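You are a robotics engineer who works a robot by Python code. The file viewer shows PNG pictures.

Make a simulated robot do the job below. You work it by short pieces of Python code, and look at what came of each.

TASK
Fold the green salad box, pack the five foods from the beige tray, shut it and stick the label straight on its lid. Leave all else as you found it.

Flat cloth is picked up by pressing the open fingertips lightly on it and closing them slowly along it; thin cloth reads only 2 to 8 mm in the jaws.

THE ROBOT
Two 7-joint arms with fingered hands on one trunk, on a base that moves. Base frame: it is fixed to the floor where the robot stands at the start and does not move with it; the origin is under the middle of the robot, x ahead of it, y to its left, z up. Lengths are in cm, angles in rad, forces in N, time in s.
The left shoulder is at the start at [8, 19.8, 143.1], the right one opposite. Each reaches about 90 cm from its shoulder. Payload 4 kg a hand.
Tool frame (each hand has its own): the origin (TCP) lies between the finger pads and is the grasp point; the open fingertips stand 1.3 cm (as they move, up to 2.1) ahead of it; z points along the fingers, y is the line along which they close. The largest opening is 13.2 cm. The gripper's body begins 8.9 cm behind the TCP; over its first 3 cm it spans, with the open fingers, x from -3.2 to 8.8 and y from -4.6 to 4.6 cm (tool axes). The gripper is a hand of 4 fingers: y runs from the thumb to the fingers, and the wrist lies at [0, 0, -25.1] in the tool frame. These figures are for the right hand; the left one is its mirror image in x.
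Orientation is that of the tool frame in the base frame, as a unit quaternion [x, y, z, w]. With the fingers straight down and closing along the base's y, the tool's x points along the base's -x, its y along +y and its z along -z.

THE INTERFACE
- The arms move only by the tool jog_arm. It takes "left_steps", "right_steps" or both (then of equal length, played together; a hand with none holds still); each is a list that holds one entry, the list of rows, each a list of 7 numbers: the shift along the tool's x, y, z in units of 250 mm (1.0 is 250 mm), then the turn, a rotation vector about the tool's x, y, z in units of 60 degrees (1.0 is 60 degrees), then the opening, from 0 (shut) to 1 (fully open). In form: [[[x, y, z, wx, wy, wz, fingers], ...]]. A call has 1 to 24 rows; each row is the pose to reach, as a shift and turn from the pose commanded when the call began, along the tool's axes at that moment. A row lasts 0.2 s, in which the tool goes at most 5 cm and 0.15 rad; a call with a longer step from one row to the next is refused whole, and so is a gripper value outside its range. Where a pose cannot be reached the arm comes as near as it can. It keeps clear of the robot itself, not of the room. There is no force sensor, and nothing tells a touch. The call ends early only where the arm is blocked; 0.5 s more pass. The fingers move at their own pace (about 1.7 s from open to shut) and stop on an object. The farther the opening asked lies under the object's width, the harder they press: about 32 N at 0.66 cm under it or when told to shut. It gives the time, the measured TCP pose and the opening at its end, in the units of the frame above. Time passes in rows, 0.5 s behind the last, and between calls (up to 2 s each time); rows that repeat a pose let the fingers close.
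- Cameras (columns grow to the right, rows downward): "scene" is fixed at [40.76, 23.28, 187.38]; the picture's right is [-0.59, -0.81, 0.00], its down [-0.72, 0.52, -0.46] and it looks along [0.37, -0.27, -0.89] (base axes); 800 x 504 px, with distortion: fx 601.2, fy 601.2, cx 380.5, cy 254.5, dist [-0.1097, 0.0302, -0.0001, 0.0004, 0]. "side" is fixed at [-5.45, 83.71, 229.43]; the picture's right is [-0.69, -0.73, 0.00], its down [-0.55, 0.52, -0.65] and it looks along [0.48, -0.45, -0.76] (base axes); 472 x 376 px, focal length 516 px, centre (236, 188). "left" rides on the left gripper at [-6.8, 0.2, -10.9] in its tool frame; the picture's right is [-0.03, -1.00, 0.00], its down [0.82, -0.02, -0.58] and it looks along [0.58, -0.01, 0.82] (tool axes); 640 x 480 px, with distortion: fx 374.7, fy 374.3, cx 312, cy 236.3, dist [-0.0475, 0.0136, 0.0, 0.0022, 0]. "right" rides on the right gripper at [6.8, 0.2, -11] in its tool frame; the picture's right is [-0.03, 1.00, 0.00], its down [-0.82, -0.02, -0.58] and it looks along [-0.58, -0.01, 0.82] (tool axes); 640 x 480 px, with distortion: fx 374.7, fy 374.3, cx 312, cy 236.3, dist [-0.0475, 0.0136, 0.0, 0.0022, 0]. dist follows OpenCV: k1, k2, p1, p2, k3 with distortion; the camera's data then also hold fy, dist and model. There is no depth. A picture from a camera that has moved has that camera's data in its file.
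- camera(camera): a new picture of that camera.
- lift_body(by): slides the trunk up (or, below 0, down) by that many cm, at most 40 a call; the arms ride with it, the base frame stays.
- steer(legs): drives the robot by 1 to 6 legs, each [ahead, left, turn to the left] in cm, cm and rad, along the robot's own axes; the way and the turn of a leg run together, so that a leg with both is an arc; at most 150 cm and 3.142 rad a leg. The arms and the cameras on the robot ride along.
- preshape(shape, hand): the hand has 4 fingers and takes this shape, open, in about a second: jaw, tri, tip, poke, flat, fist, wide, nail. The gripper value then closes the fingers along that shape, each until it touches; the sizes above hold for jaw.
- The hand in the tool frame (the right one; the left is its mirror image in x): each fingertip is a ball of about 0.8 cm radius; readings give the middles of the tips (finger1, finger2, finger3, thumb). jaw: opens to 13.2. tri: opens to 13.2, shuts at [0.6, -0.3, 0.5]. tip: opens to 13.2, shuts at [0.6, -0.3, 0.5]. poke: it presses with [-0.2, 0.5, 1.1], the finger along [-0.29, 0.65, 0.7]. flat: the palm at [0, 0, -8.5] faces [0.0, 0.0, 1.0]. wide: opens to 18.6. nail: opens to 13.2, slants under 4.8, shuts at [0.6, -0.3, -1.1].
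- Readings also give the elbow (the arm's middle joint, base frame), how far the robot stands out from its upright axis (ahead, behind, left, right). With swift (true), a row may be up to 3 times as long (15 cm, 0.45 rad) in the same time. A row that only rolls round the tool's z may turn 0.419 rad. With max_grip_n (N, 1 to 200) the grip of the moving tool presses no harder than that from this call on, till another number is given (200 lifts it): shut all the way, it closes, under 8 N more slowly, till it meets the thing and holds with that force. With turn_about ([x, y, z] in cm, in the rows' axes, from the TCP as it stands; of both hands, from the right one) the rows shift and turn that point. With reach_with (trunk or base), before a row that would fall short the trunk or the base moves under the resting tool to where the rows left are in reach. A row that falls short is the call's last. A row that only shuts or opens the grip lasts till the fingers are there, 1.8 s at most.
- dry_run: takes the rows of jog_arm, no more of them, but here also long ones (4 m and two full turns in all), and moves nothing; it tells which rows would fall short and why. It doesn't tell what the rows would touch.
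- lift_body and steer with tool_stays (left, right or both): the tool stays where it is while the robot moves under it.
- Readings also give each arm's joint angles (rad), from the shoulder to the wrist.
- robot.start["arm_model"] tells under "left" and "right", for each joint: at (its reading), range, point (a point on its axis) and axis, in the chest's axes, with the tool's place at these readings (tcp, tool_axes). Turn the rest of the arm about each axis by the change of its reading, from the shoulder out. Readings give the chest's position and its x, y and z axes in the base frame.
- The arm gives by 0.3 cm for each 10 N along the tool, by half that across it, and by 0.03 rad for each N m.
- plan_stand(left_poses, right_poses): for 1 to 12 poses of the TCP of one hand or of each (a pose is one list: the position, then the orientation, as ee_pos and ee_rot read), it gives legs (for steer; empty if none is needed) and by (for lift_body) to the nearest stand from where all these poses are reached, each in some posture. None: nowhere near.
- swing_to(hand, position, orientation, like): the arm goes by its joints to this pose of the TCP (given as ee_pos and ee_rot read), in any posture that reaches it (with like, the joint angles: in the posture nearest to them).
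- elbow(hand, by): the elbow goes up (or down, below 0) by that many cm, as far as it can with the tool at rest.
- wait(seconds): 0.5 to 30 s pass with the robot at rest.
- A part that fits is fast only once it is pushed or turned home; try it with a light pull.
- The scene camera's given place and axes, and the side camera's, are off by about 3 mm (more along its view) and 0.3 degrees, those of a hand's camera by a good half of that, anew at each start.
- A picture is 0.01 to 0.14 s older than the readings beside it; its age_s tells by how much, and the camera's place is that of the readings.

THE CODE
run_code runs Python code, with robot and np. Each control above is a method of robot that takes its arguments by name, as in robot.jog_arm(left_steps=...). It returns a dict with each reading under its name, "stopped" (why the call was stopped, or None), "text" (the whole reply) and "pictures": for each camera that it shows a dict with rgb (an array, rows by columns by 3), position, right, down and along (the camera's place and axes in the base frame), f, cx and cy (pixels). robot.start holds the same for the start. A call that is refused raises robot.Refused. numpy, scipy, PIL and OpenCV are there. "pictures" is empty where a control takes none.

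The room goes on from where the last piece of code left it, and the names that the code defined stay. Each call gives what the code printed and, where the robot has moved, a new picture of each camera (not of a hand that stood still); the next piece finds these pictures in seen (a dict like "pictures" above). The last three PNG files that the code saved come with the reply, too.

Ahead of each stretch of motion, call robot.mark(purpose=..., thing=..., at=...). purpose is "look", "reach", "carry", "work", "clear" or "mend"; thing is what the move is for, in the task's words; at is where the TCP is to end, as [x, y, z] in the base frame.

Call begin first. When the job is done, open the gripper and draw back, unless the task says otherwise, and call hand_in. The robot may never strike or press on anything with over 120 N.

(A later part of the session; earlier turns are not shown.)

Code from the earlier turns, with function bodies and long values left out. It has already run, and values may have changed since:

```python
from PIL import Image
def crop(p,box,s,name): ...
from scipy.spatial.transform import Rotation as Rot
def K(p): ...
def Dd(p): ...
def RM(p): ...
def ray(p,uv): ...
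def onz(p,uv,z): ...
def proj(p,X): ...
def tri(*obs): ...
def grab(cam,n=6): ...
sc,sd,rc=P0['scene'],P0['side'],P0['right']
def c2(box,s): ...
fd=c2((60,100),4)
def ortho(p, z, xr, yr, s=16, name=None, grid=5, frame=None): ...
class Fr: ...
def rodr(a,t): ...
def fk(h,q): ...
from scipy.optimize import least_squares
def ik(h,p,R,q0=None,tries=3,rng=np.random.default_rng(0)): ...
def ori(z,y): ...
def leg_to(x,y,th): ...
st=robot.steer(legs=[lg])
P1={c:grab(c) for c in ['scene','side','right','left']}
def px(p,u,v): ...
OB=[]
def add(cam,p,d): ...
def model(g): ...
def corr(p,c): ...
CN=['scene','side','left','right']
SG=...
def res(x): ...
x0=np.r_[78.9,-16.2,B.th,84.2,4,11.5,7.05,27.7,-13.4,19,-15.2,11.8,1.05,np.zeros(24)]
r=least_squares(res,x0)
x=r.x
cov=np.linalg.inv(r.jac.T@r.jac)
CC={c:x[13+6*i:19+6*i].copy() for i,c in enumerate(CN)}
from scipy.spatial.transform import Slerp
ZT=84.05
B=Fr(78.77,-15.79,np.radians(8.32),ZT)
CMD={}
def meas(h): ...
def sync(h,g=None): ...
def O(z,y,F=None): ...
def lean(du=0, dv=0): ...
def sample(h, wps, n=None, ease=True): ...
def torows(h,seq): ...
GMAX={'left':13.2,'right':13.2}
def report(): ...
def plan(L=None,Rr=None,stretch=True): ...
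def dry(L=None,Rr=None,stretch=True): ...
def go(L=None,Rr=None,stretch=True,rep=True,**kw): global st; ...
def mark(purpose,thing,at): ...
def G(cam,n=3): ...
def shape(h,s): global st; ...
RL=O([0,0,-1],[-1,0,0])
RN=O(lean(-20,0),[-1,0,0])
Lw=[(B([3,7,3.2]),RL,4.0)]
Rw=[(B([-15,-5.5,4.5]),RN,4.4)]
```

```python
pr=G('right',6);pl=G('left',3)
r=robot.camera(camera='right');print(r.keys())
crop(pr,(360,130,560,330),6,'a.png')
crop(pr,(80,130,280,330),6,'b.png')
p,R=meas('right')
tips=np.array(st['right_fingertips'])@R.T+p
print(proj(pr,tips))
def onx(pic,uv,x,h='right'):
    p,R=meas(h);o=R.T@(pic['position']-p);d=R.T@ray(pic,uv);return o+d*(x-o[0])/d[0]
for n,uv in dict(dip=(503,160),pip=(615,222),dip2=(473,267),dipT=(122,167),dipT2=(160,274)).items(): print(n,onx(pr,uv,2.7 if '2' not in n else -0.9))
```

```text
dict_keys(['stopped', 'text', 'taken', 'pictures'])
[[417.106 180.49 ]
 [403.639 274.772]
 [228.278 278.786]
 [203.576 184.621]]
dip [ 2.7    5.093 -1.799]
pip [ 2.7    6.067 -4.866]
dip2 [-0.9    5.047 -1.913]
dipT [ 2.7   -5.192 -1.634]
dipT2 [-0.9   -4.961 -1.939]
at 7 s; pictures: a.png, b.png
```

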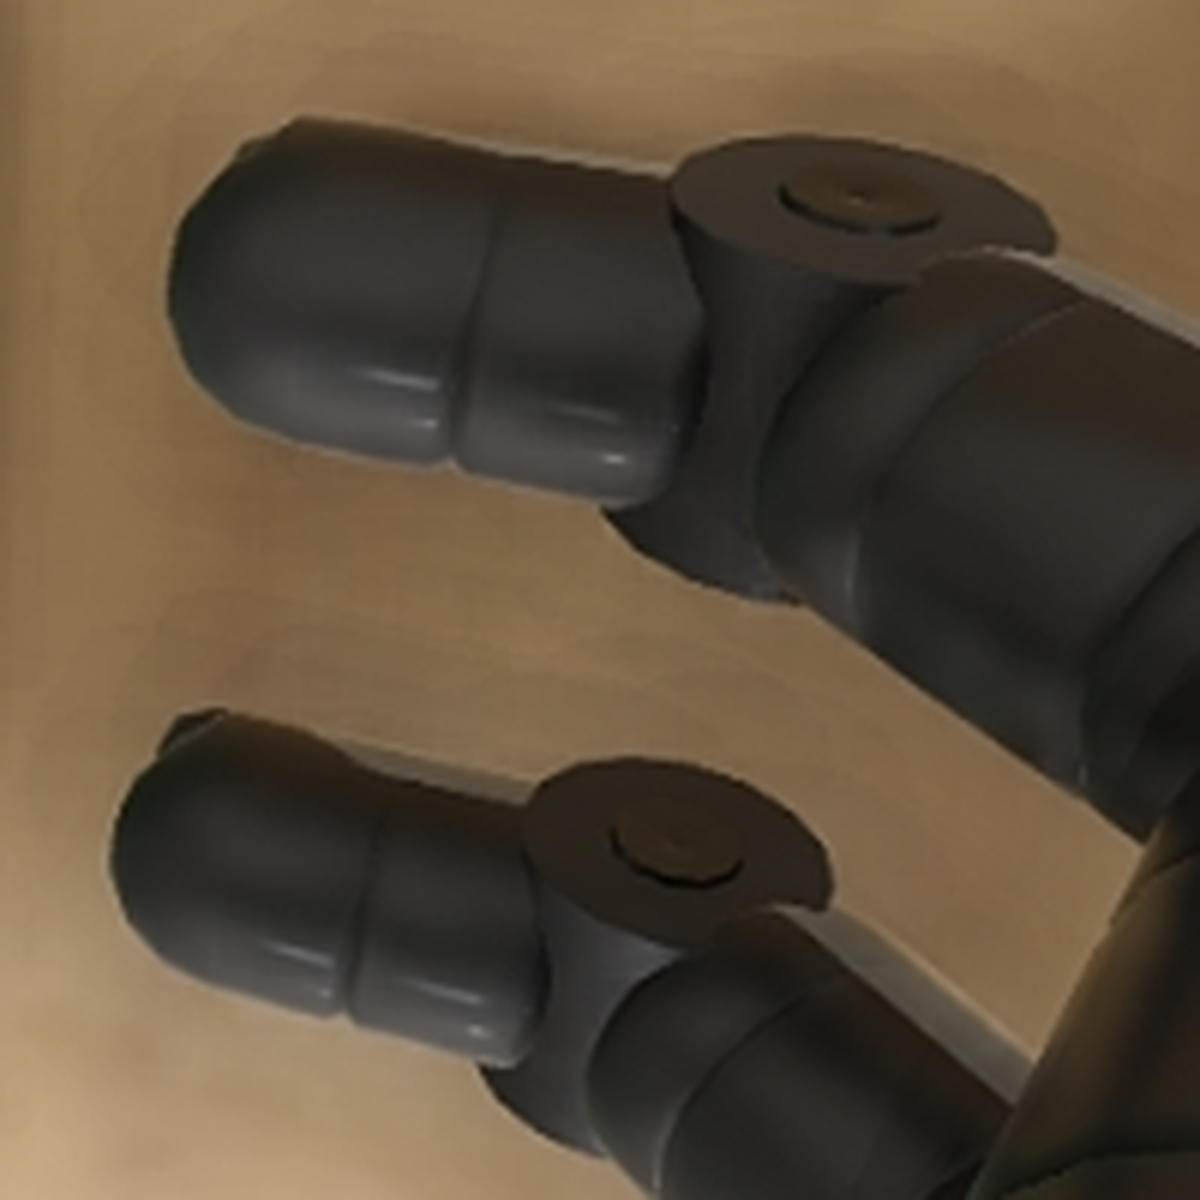

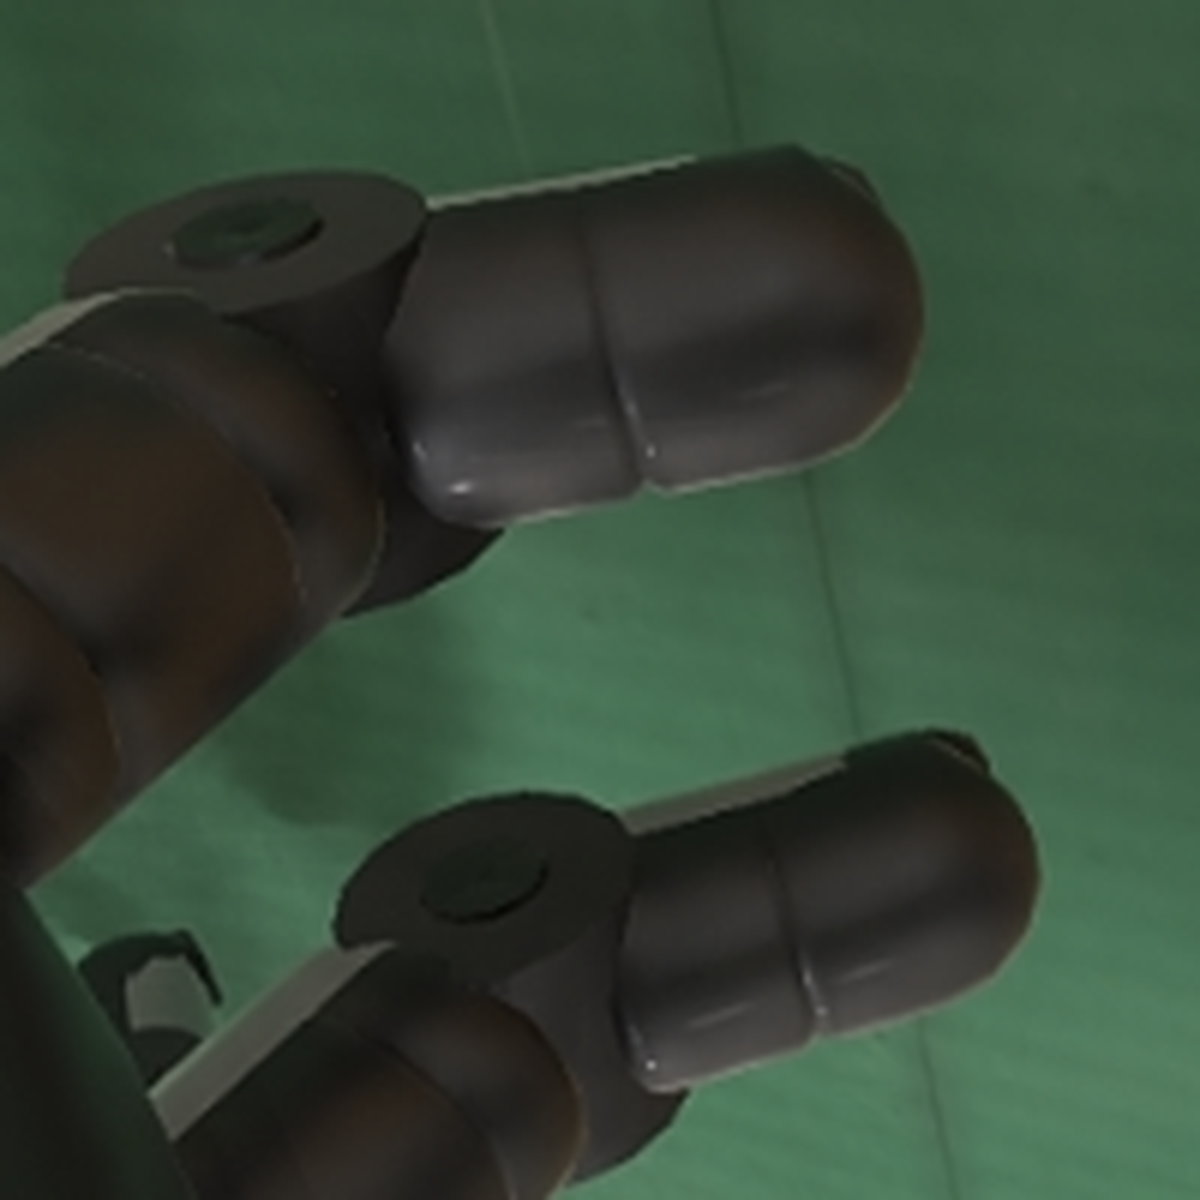

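```python
print([onx(pr,uv,xx) for uv,xx in [((390.3,249.5),-1.5),((386.5,255),-1.4),((397,247.5),-1.8)]])
def tcp_for(R,tool_pt,boxpt,F=None): return (F or B)(boxpt)-R@np.array(tool_pt,float)
NAIL=np.array([0,2.7,-0.2])   # nail edge of the finger side, nail shape at 4.4
RN=O(lean(-7,0),[-1,0,0])
mark('reach','front wall of the green salad box',tcp_for(RN,NAIL,[-16.2,-5.5,-0.1]))
go([(B([3,7,1.8]),None,None,1.0),(B([3,7,0.9]),None,None,.5)],
   [(tcp_for(RN,NAIL,[-16.2,-5.5,0.9]),RN,None,1.5),(tcp_for(RN,NAIL,[-16.2,-5.5,-0.1]),RN,None,.5)])
print(st['left_fingertips'],st['right_fingertips'])
```

```text
[array([-1.5  ,  2.783, -0.116]), array([-1.4  ,  2.561, -0.562]), array([-1.8  ,  3.156,  0.392])]
left tcp [2.93 6.93 1.56] err [-0.07 -0.07  0.66] rot [-0.2  0.1  0.1] w 4.05 q [-0.28  0.54  0.11  0.83  2.59  1.78 -0.27]
   tips [[-0.02, 8.75, 1.09], [0.12, 5.16, 1.08], [5.63, 5.14, 1.05], [5.63, 8.71, 1.05]]
right tcp [-13.68  -5.36   0.12] err [-0.18  0.14  0.09] rot [-0.1 -0.2 -0. ] w 4.08 q [-0.41 -0.33  0.57  1.36  2.53  1.8  -0.16]
   tips [[-16.79, -7.2, 0.89], [-16.7, -3.54, 0.88], [-10.85, -3.62, 1.65], [-10.93, -7.15, 1.57]]
clock 8.2 stopped None trunk [-84.0, 0.0]
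[[-1.83, 2.95, 0.47], [1.76, 2.82, 0.49], [1.79, -2.69, 0.51], [-1.78, -2.7, 0.5]] [[1.85, 2.99, -1.15], [-1.81, 2.9, -1.14], [-1.74, -3.0, -1.17], [1.79, -2.91, -1.09]]
at 8 s; pictures: scene, right, left, side
```

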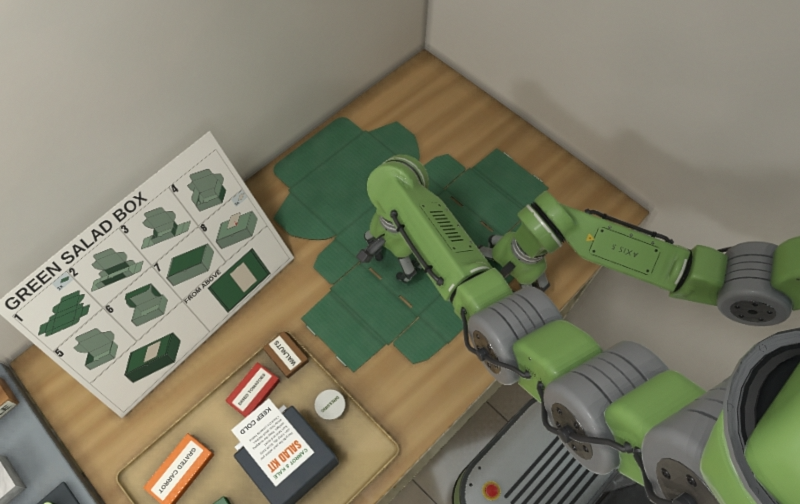

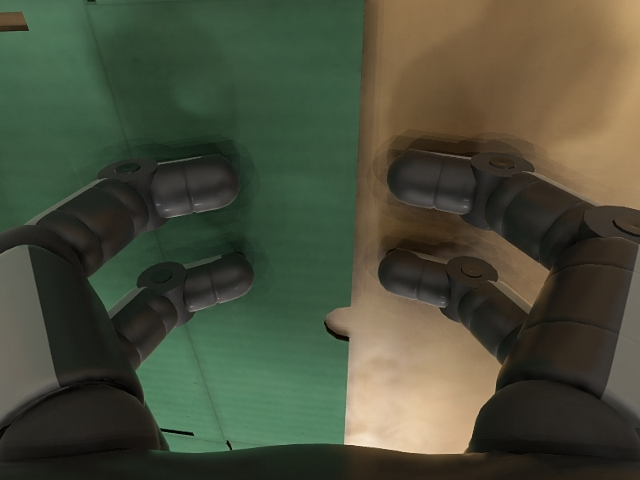

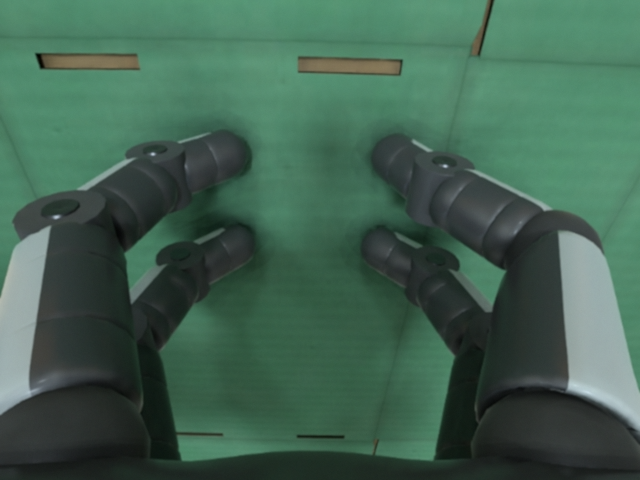

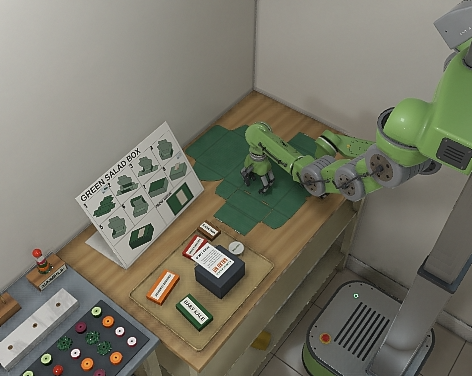

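```python
def arcF(r,deg,v,w0=0.08): 
    a=np.radians(deg);return [-7.57-r*np.cos(a),v,w0+r*np.sin(a)]
W=[(tcp_for(RN,NAIL,[-15.8,-5.5,-0.25]),RN,None,.4),(tcp_for(RN,NAIL,[-14.65,-5.5,-0.25]),RN,None,.4)]
W+=[(tcp_for(RN,NAIL,arcF(7.08,d,-5.5)),RN,None,.7) for d in (2,8,16,24,32,40)]
mark('work','front wall of the green salad box',W[-1][0])
go(None,W)
```

```text
left tcp [2.94 6.89 1.61] err [-0.06 -0.11  0.71] rot [-0.3  0.   0.1] w 4.03 q [-0.28  0.54  0.11  0.83  2.59  1.78 -0.27]
   tips [[0.2, 8.63, 1.13], [0.12, 5.12, 1.13], [5.75, 5.1, 1.11], [5.75, 8.74, 1.12]]
right tcp [-10.49  -5.25   5.15] err [-0.2   0.25  0.39] rot [-0.1 -0.2 -0. ] w 4.27 q [-0.38 -0.29  0.67  1.35  2.44  1.98 -0.28]
   tips [[-13.55, -7.06, 5.73], [-13.56, -3.49, 5.75], [-7.66, -3.51, 6.68], [-7.74, -7.04, 6.6]]
clock 11.1 stopped None trunk [-84.0, 0.0]
at 11 s; pictures: scene, right, side
```

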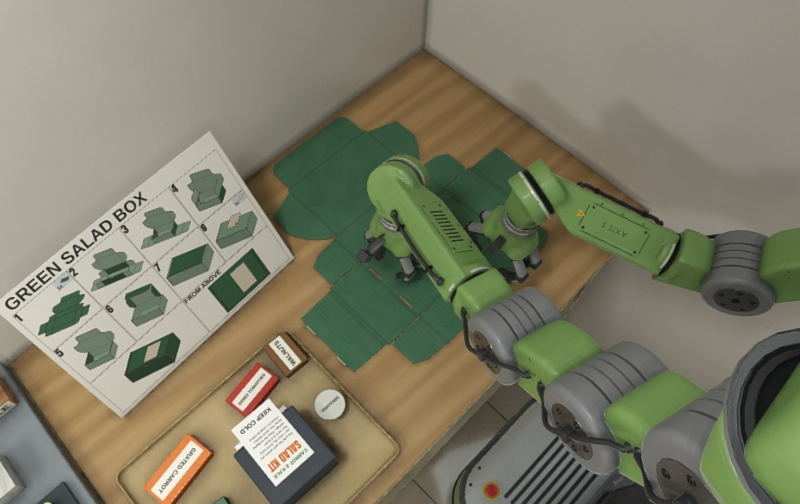

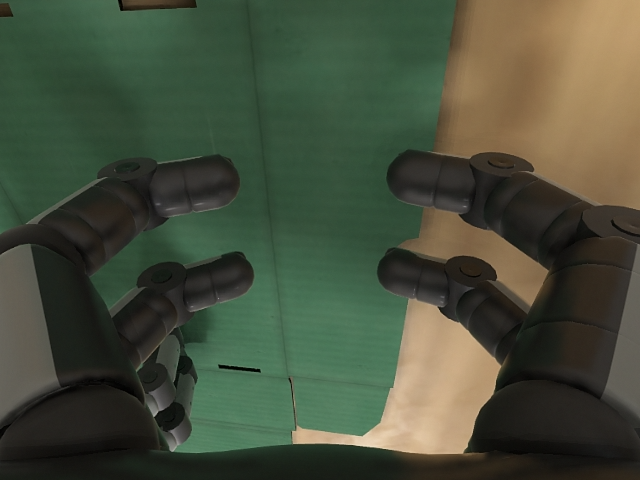

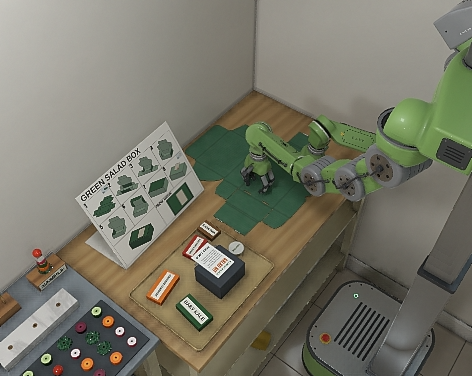

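```python
pr=G('right');ps=G('scene')
a=ortho(pr,0.15,(-20,8),(-16,24),30,'a.png',grid=2,frame=B)
b=ortho(ps,0.15,(-20,38),(-30,30),20,'b.png',grid=2,frame=B)
p,R=meas('right');print(B.inv(pr['position']),B.inv(p+R@np.array([6.8,.2,-11])))
```

```text
[-12.005 -12.156  15.99 ] [-12.076 -12.024  16.051]
at 11 s; pictures: a.png, b.png
```

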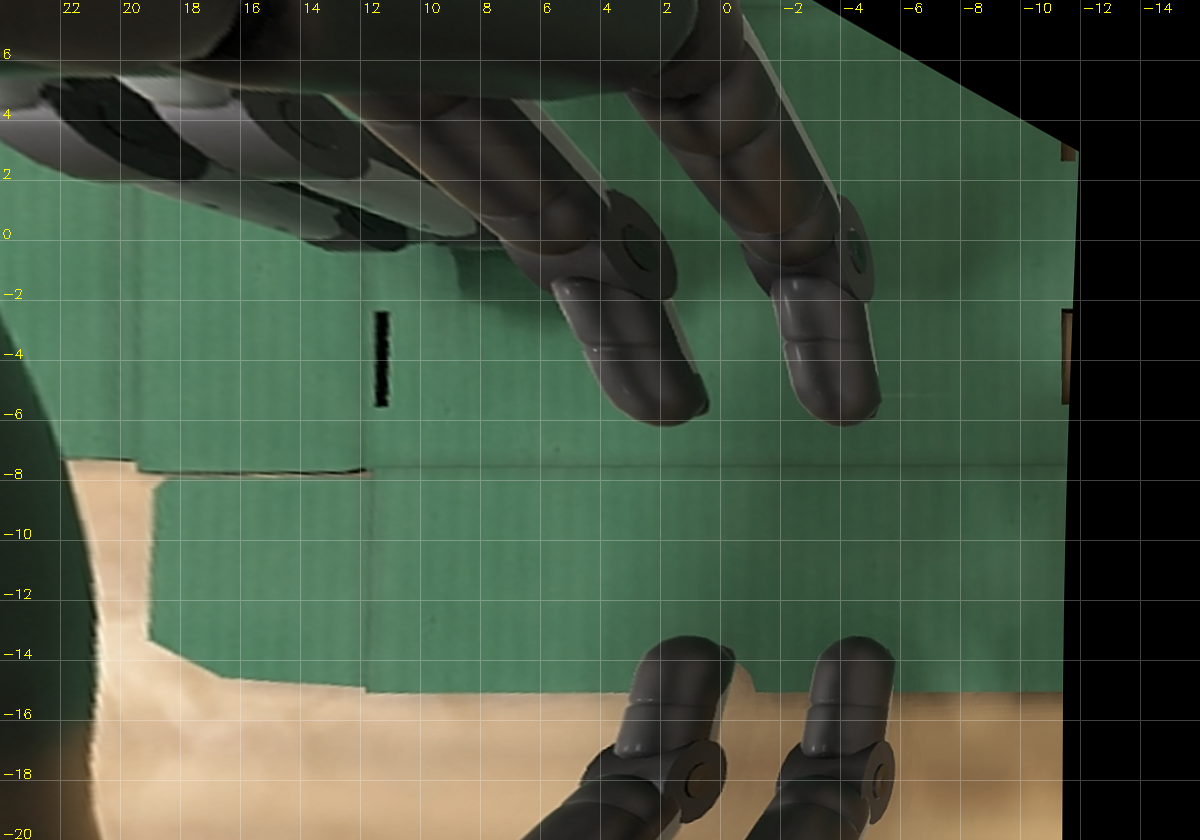

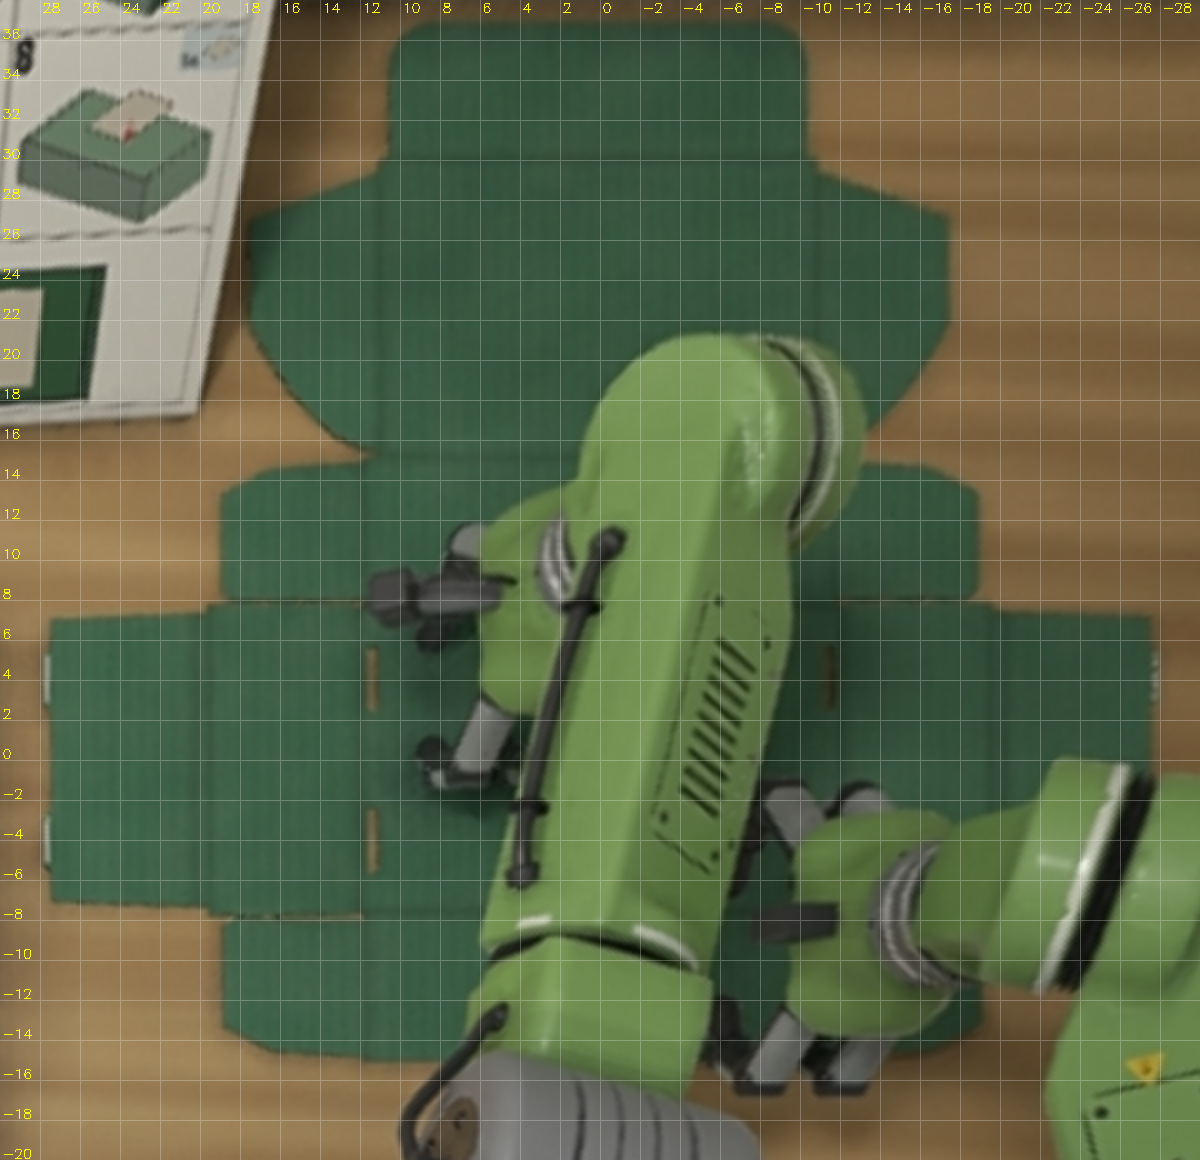

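```python
RN=O(lean(-6,0),[-1,0,0])
W=[(tcp_for(RN,NAIL,[-15.8,-5.5,1.2]),RN,None,2),(tcp_for(RN,NAIL,[-16.0,-5.5,-0.65]),RN,None,.7)]
mark('mend','front wall of the green salad box',tcp_for(RN,NAIL,[-14.5,-5.5,-0.65]))
go(None,W);print(st['right_fingertips'])
go(None,[(tcp_for(RN,NAIL,[-14.5,-5.5,-0.65]),RN,None,.4)]);print(st['right_fingertips'])
pr=G('right');crop(pr,(330,120,530,340),5,'a.png')
```

```text
left tcp [3.03 6.9  1.66] err [ 0.03 -0.1   0.76] rot [-0.2 -0.1  0.2] w 4.06 q [-0.28  0.54  0.11  0.83  2.59  1.78 -0.27]
   tips [[0.3, 8.64, 1.18], [0.22, 5.13, 1.17], [5.85, 5.12, 1.16], [5.85, 8.76, 1.18]]
right tcp [-13.37  -5.36  -0.2 ] err [-0.07  0.14  0.37] rot [ 0.2 -0.  -0. ] w 4.27 q [-0.4  -0.3   0.56  1.34  2.54  1.81 -0.18]
   tips [[-16.38, -7.07, 0.66], [-16.29, -3.54, 0.59], [-10.51, -3.63, 1.29], [-10.59, -7.16, 1.18]]
clock 12.6 stopped None trunk [-84.0, 0.0]
[[1.71, 2.9, -1.18], [-1.82, 2.83, -1.09], [-1.74, -3.0, -1.17], [1.79, -2.91, -1.09]]
left tcp [2.98 6.9  1.64] err [-0.02 -0.1   0.74] rot [-0.4 -0.1  0.2] w 4.07 q [-0.28  0.54  0.11  0.83  2.6   1.78 -0.27]
   tips [[0.21, 8.75, 1.14], [0.17, 5.13, 1.16], [5.94, 5.09, 1.24], [5.79, 8.76, 1.15]]
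right tcp [-12.17  -5.25  -0.09] err [-0.37  0.25  0.48] rot [-0.   0.4  0. ] w 4.48 q [-0.39 -0.26  0.56  1.3   2.53  1.82 -0.19]
   tips [[-15.54, -7.06, 0.65], [-15.5, -3.46, 0.72], [-9.3, -3.51, 1.37], [-9.38, -7.04, 1.28]]
clock 13.9 stopped None trunk [-84.0, 0.0]
[[1.8, 3.28, -1.07], [-1.8, 3.24, -1.13], [-1.74, -3.0, -1.17], [1.79, -2.91, -1.09]]
at 14 s; pictures: scene, right, side, a.png
```

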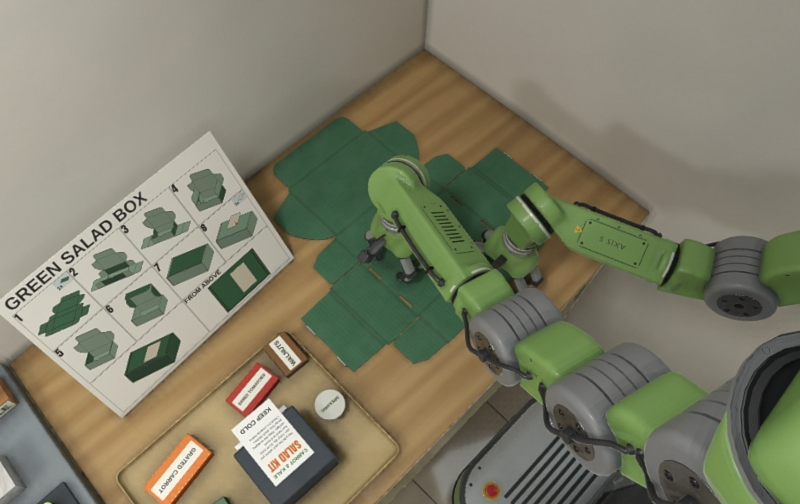

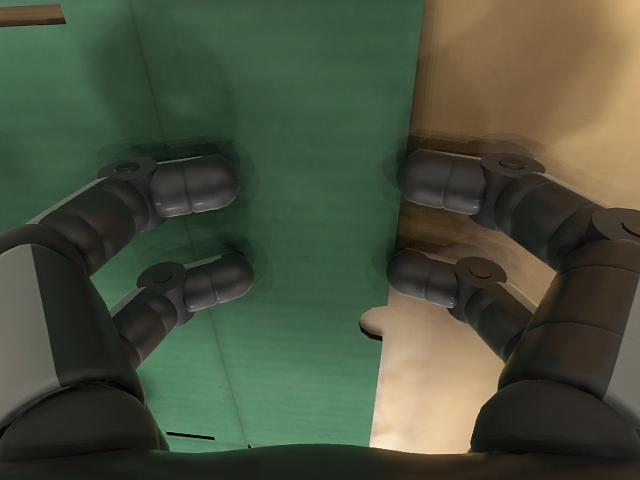

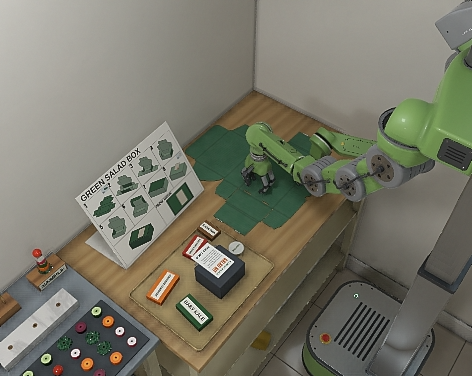

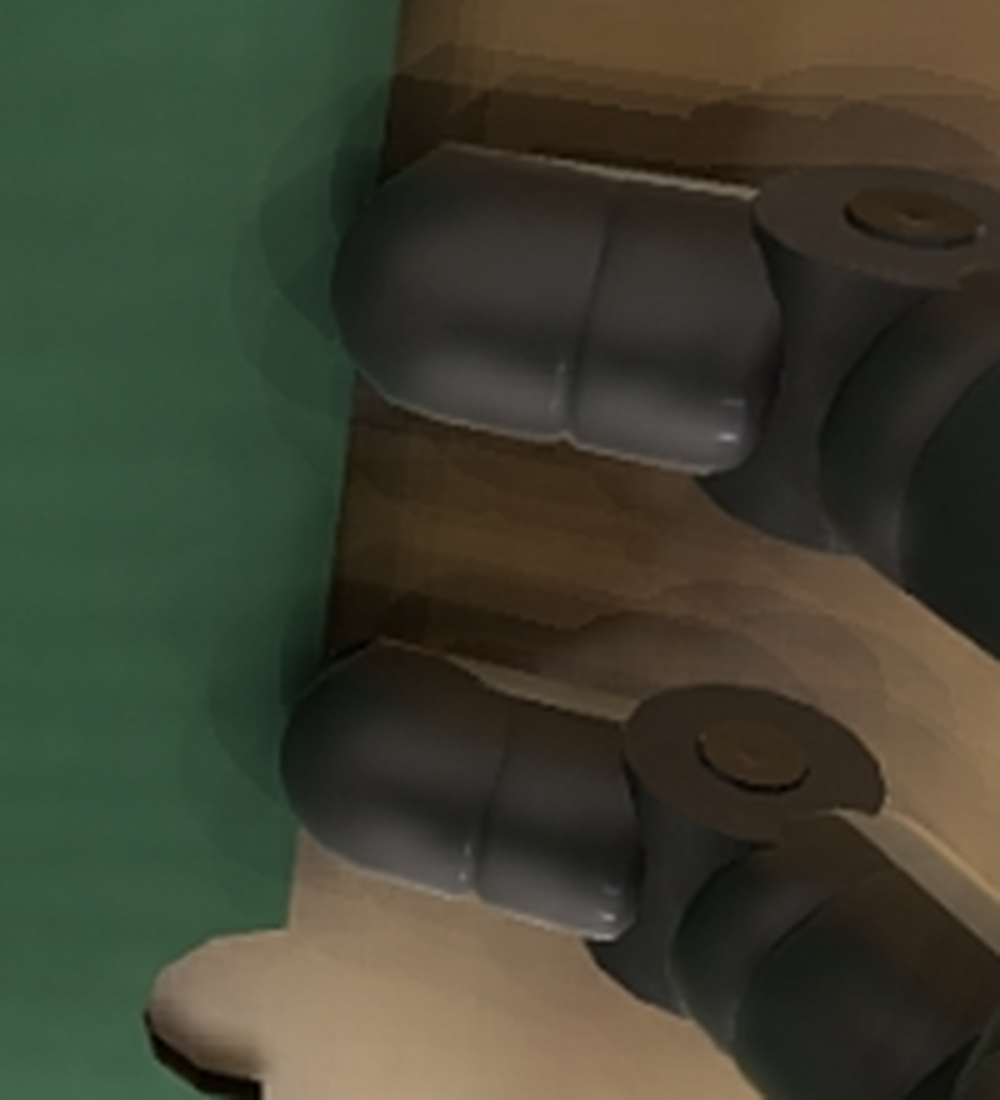

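```python
W=[(tcp_for(RN,NAIL,arcF(6.88,d,-5.5,-0.35)),RN,None,.6) for d in (0,6,12,18,24,30,36,42,48)]
mark('work','front wall of the green salad box',W[-1][0])
go(None,W);print(st['right_fingertips'])
```

```text
left tcp [3.11 6.73 1.63] err [ 0.11 -0.27  0.73] rot [-0.5  0.   0.1] w 4.06 q [-0.28  0.54  0.11  0.83  2.6   1.78 -0.27]
   tips [[0.2, 8.53, 1.13], [0.29, 4.96, 1.16], [5.99, 4.92, 1.12], [5.92, 8.58, 1.13]]
right tcp [-9.63 -5.38  4.98] err [-0.16  0.12  0.13] rot [-0.2 -0.2 -0. ] w 4.27 q [-0.36 -0.25  0.66  1.32  2.44  1.99 -0.3 ]
   tips [[-12.69, -7.19, 5.81], [-12.78, -3.54, 5.74], [-6.77, -3.64, 6.46], [-6.86, -7.17, 6.39]]
clock 16.6 stopped None trunk [-84.0, 0.0]
[[1.81, 2.95, -1.15], [-1.84, 3.05, -1.11], [-1.74, -3.0, -1.17], [1.79, -2.91, -1.09]]
at 17 s; pictures: scene, right, side
```

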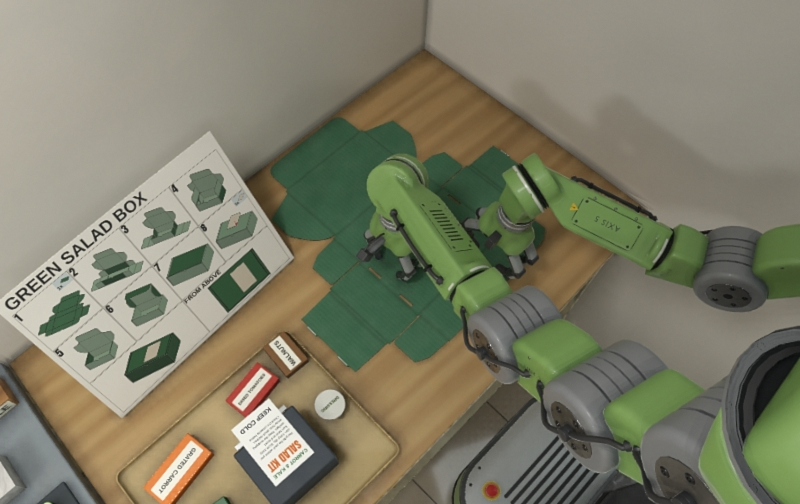

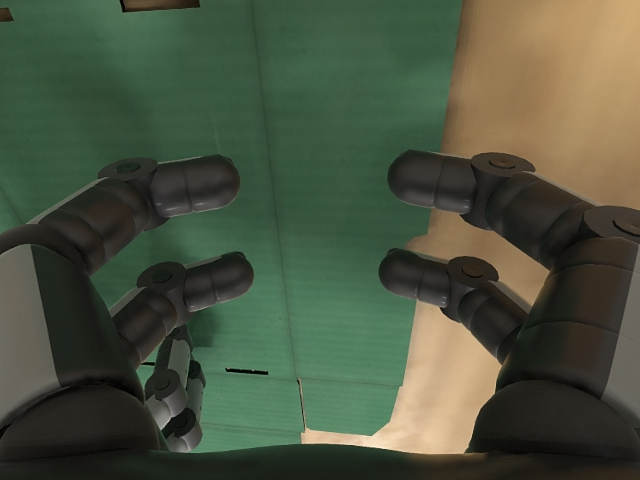

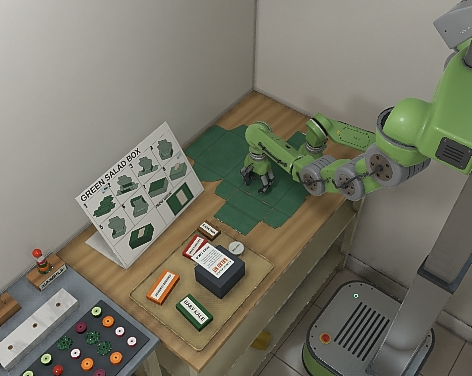

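```python
pr=G('right');ps=G('scene');pl=G('left')
a=ortho(pr,0.0,(-20,8),(-16,24),30,'a.png',grid=2,frame=B)
b=ortho(ps,0.0,(-20,38),(-30,30),20,'b.png',grid=2,frame=B)
Image.fromarray(pl['rgb']).save('c.png')
```

```text
at 17 s; pictures: a.png, b.png, c.png
```

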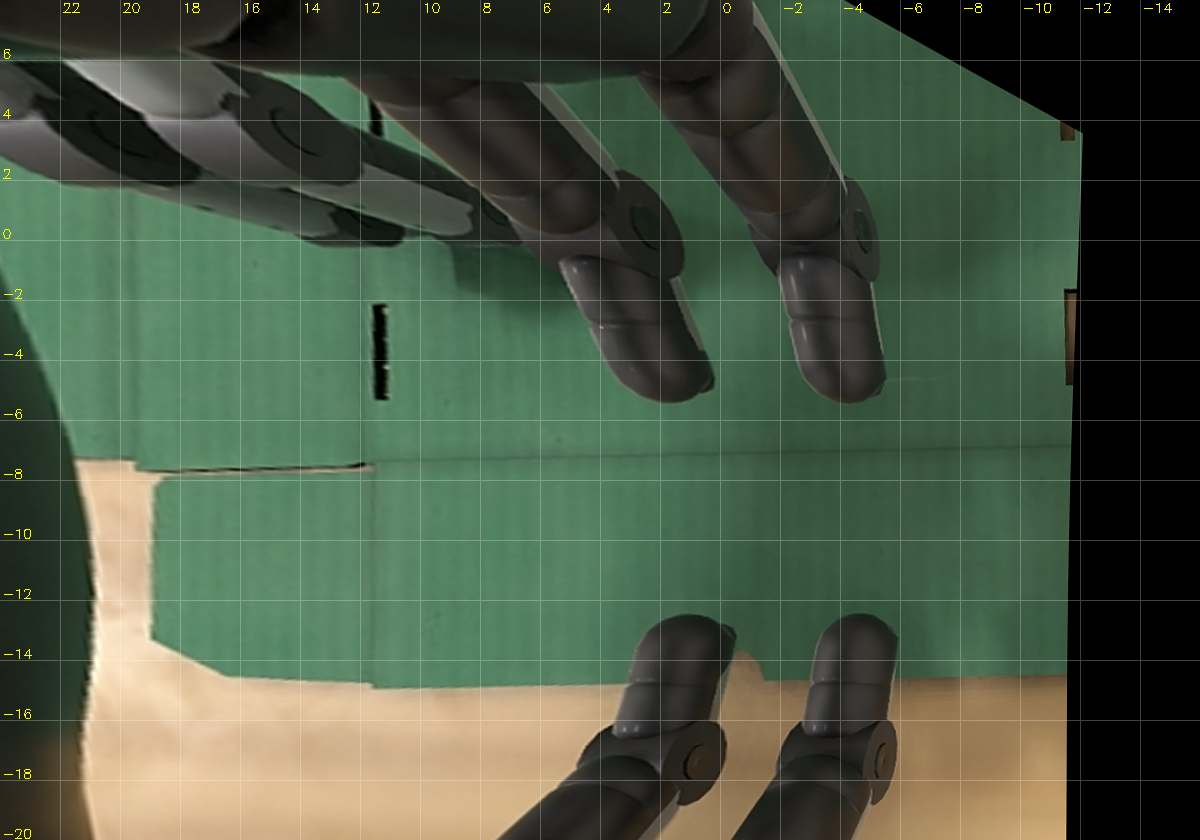

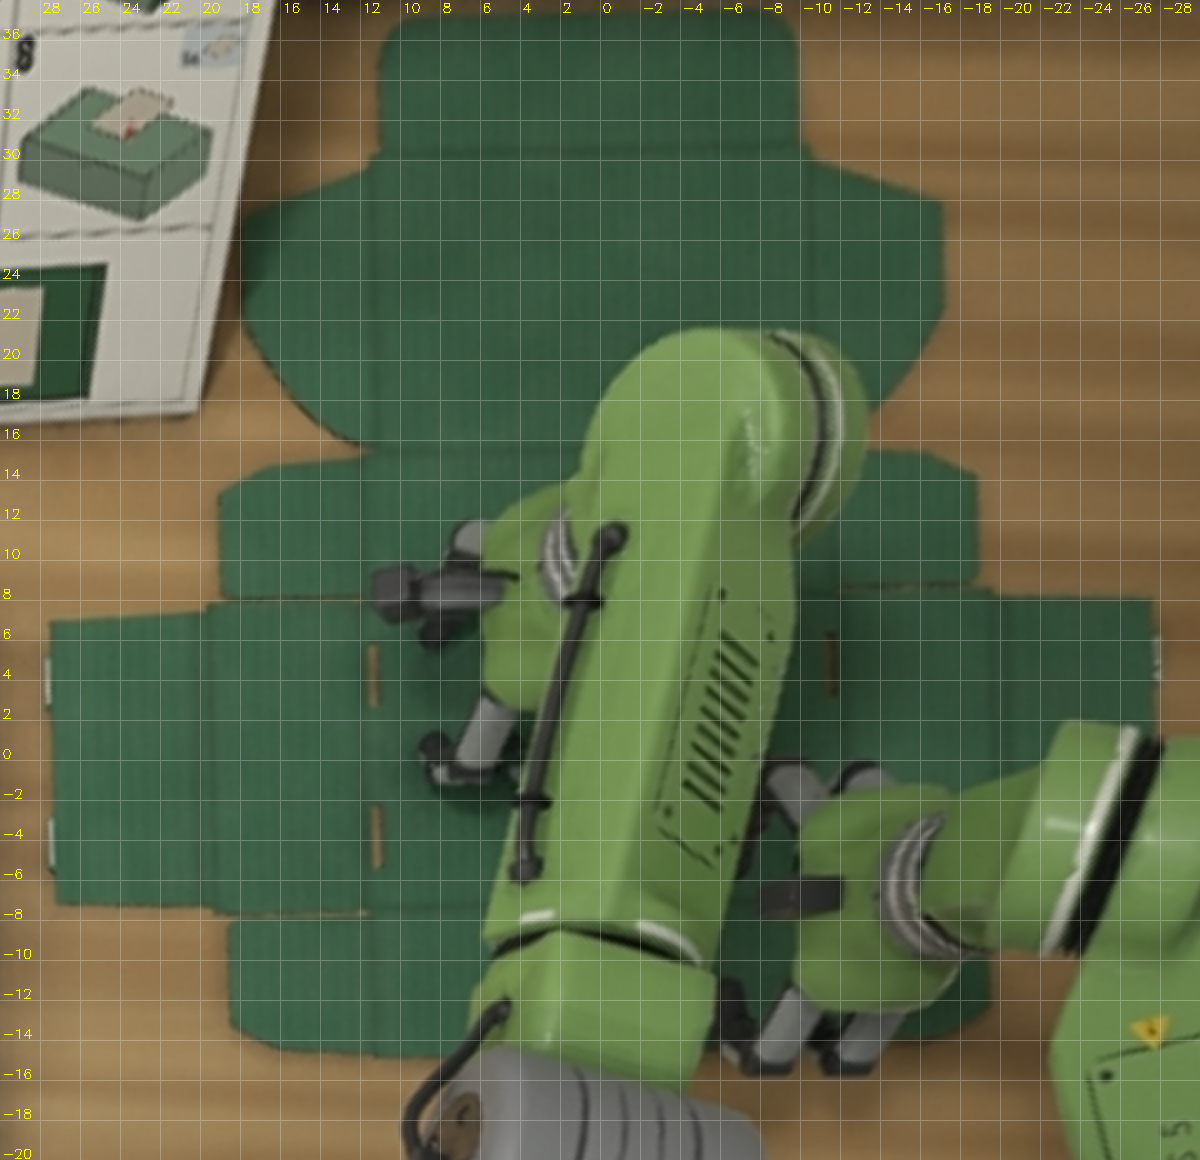

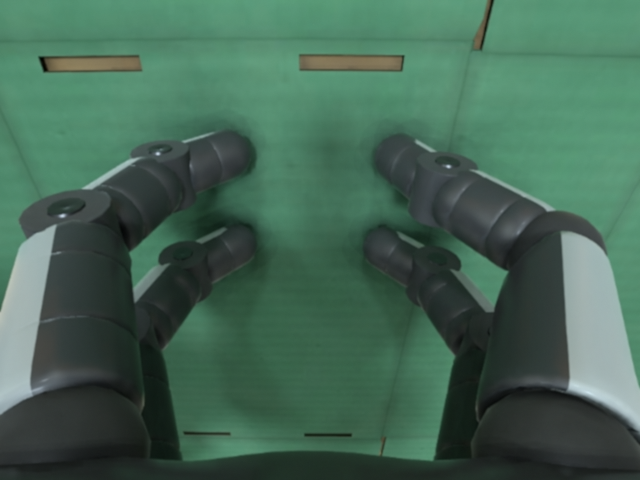

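```python
ZT=83.87
o=B([0.45,-0.12,0]);B=Fr(o[0],o[1],B.th+np.radians(1.1),ZT)
RN=O(lean(-6,0),[-1,0,0])
W=[(tcp_for(RN,NAIL,[-15.7,-5,1.2]),RN,None,2),(tcp_for(RN,NAIL,[-15.7,-5,-0.35]),RN,None,.7),(tcp_for(RN,NAIL,[-14.95,-5,-0.35]),RN,None,.4)]
mark('mend','front wall of the green salad box',tcp_for(RN,NAIL,[-14.95,-5,1.2]))
go(None,W,rep=False);print(st['right_fingertips'])
go(None,[(None,None,0,-1),(None,None,0,-2)],max_grip_n=5);print(st['right_fingertips'])
pr=G('right');crop(pr,(230,100,530,360),4,'a.png')
go(None,[(tcp_for(RN,NAIL,[-14.85,-5,1.2]),RN,None,.4)]);print(st['right_fingertips'])
pr=G('right');crop(pr,(230,100,530,360),4,'b.png')
```

```text
[[1.78, 3.1, -1.09], [-1.86, 3.05, -1.14], [-1.74, -3.0, -1.17], [1.79, -2.91, -1.09]]
left tcp [2.79 6.78 1.8 ] err [ 0.11 -0.29  0.72] rot [-0.4 -0.  -0.1] w 4.09 q [-0.28  0.55  0.11  0.82  2.6   1.77 -0.27]
   tips [[-0.06, 8.63, 1.29], [0.01, 5.03, 1.29], [5.64, 4.9, 1.3], [5.65, 8.56, 1.31]]
right tcp [-12.61  -4.92  -0.12] err [-0.36  0.08  0.15] rot [-0.1  0.1 -0.5] w 1.97 q [-0.39 -0.26  0.56  1.3   2.53  1.81 -0.2 ]
   tips [[-15.62, -6.74, 0.79], [-15.58, -3.03, 0.76], [-12.82, -3.14, 1.23], [-11.66, -6.74, 1.2]]
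clock 24.0 stopped None trunk [-84.0, 0.0]
[[1.85, 2.89, -1.21], [-1.86, 2.88, -1.19], [-1.78, 0.09, -1.37], [1.81, -1.09, -1.21]]
left tcp [2.84 6.78 1.8 ] err [ 0.15 -0.29  0.72] rot [-0.2  0.  -0. ] w 4.09 q [-0.28  0.54  0.11  0.83  2.59  1.78 -0.27]
   tips [[-0.05, 8.55, 1.37], [0.05, 5.03, 1.29], [5.68, 4.91, 1.28], [5.69, 8.57, 1.31]]
right tcp [-12.32  -5.09   1.54] err [-0.18 -0.09  0.26] rot [-0.1 -0.1 -0.5] w 1.27 q [-0.38 -0.28  0.59  1.33  2.51  1.87 -0.23]
   tips [[-14.76, -6.82, 2.26], [-14.78, -3.21, 2.32], [-12.09, -3.3, 2.65], [-11.49, -6.87, 2.73]]
clock 27.5 stopped None trunk [-84.0, 0.0]
[[1.75, 2.33, -0.97], [-1.86, 2.38, -1.04], [-1.79, -0.33, -1.08], [1.78, -0.97, -1.09]]
at 28 s; pictures: scene, right, side, a.png, b.png
```

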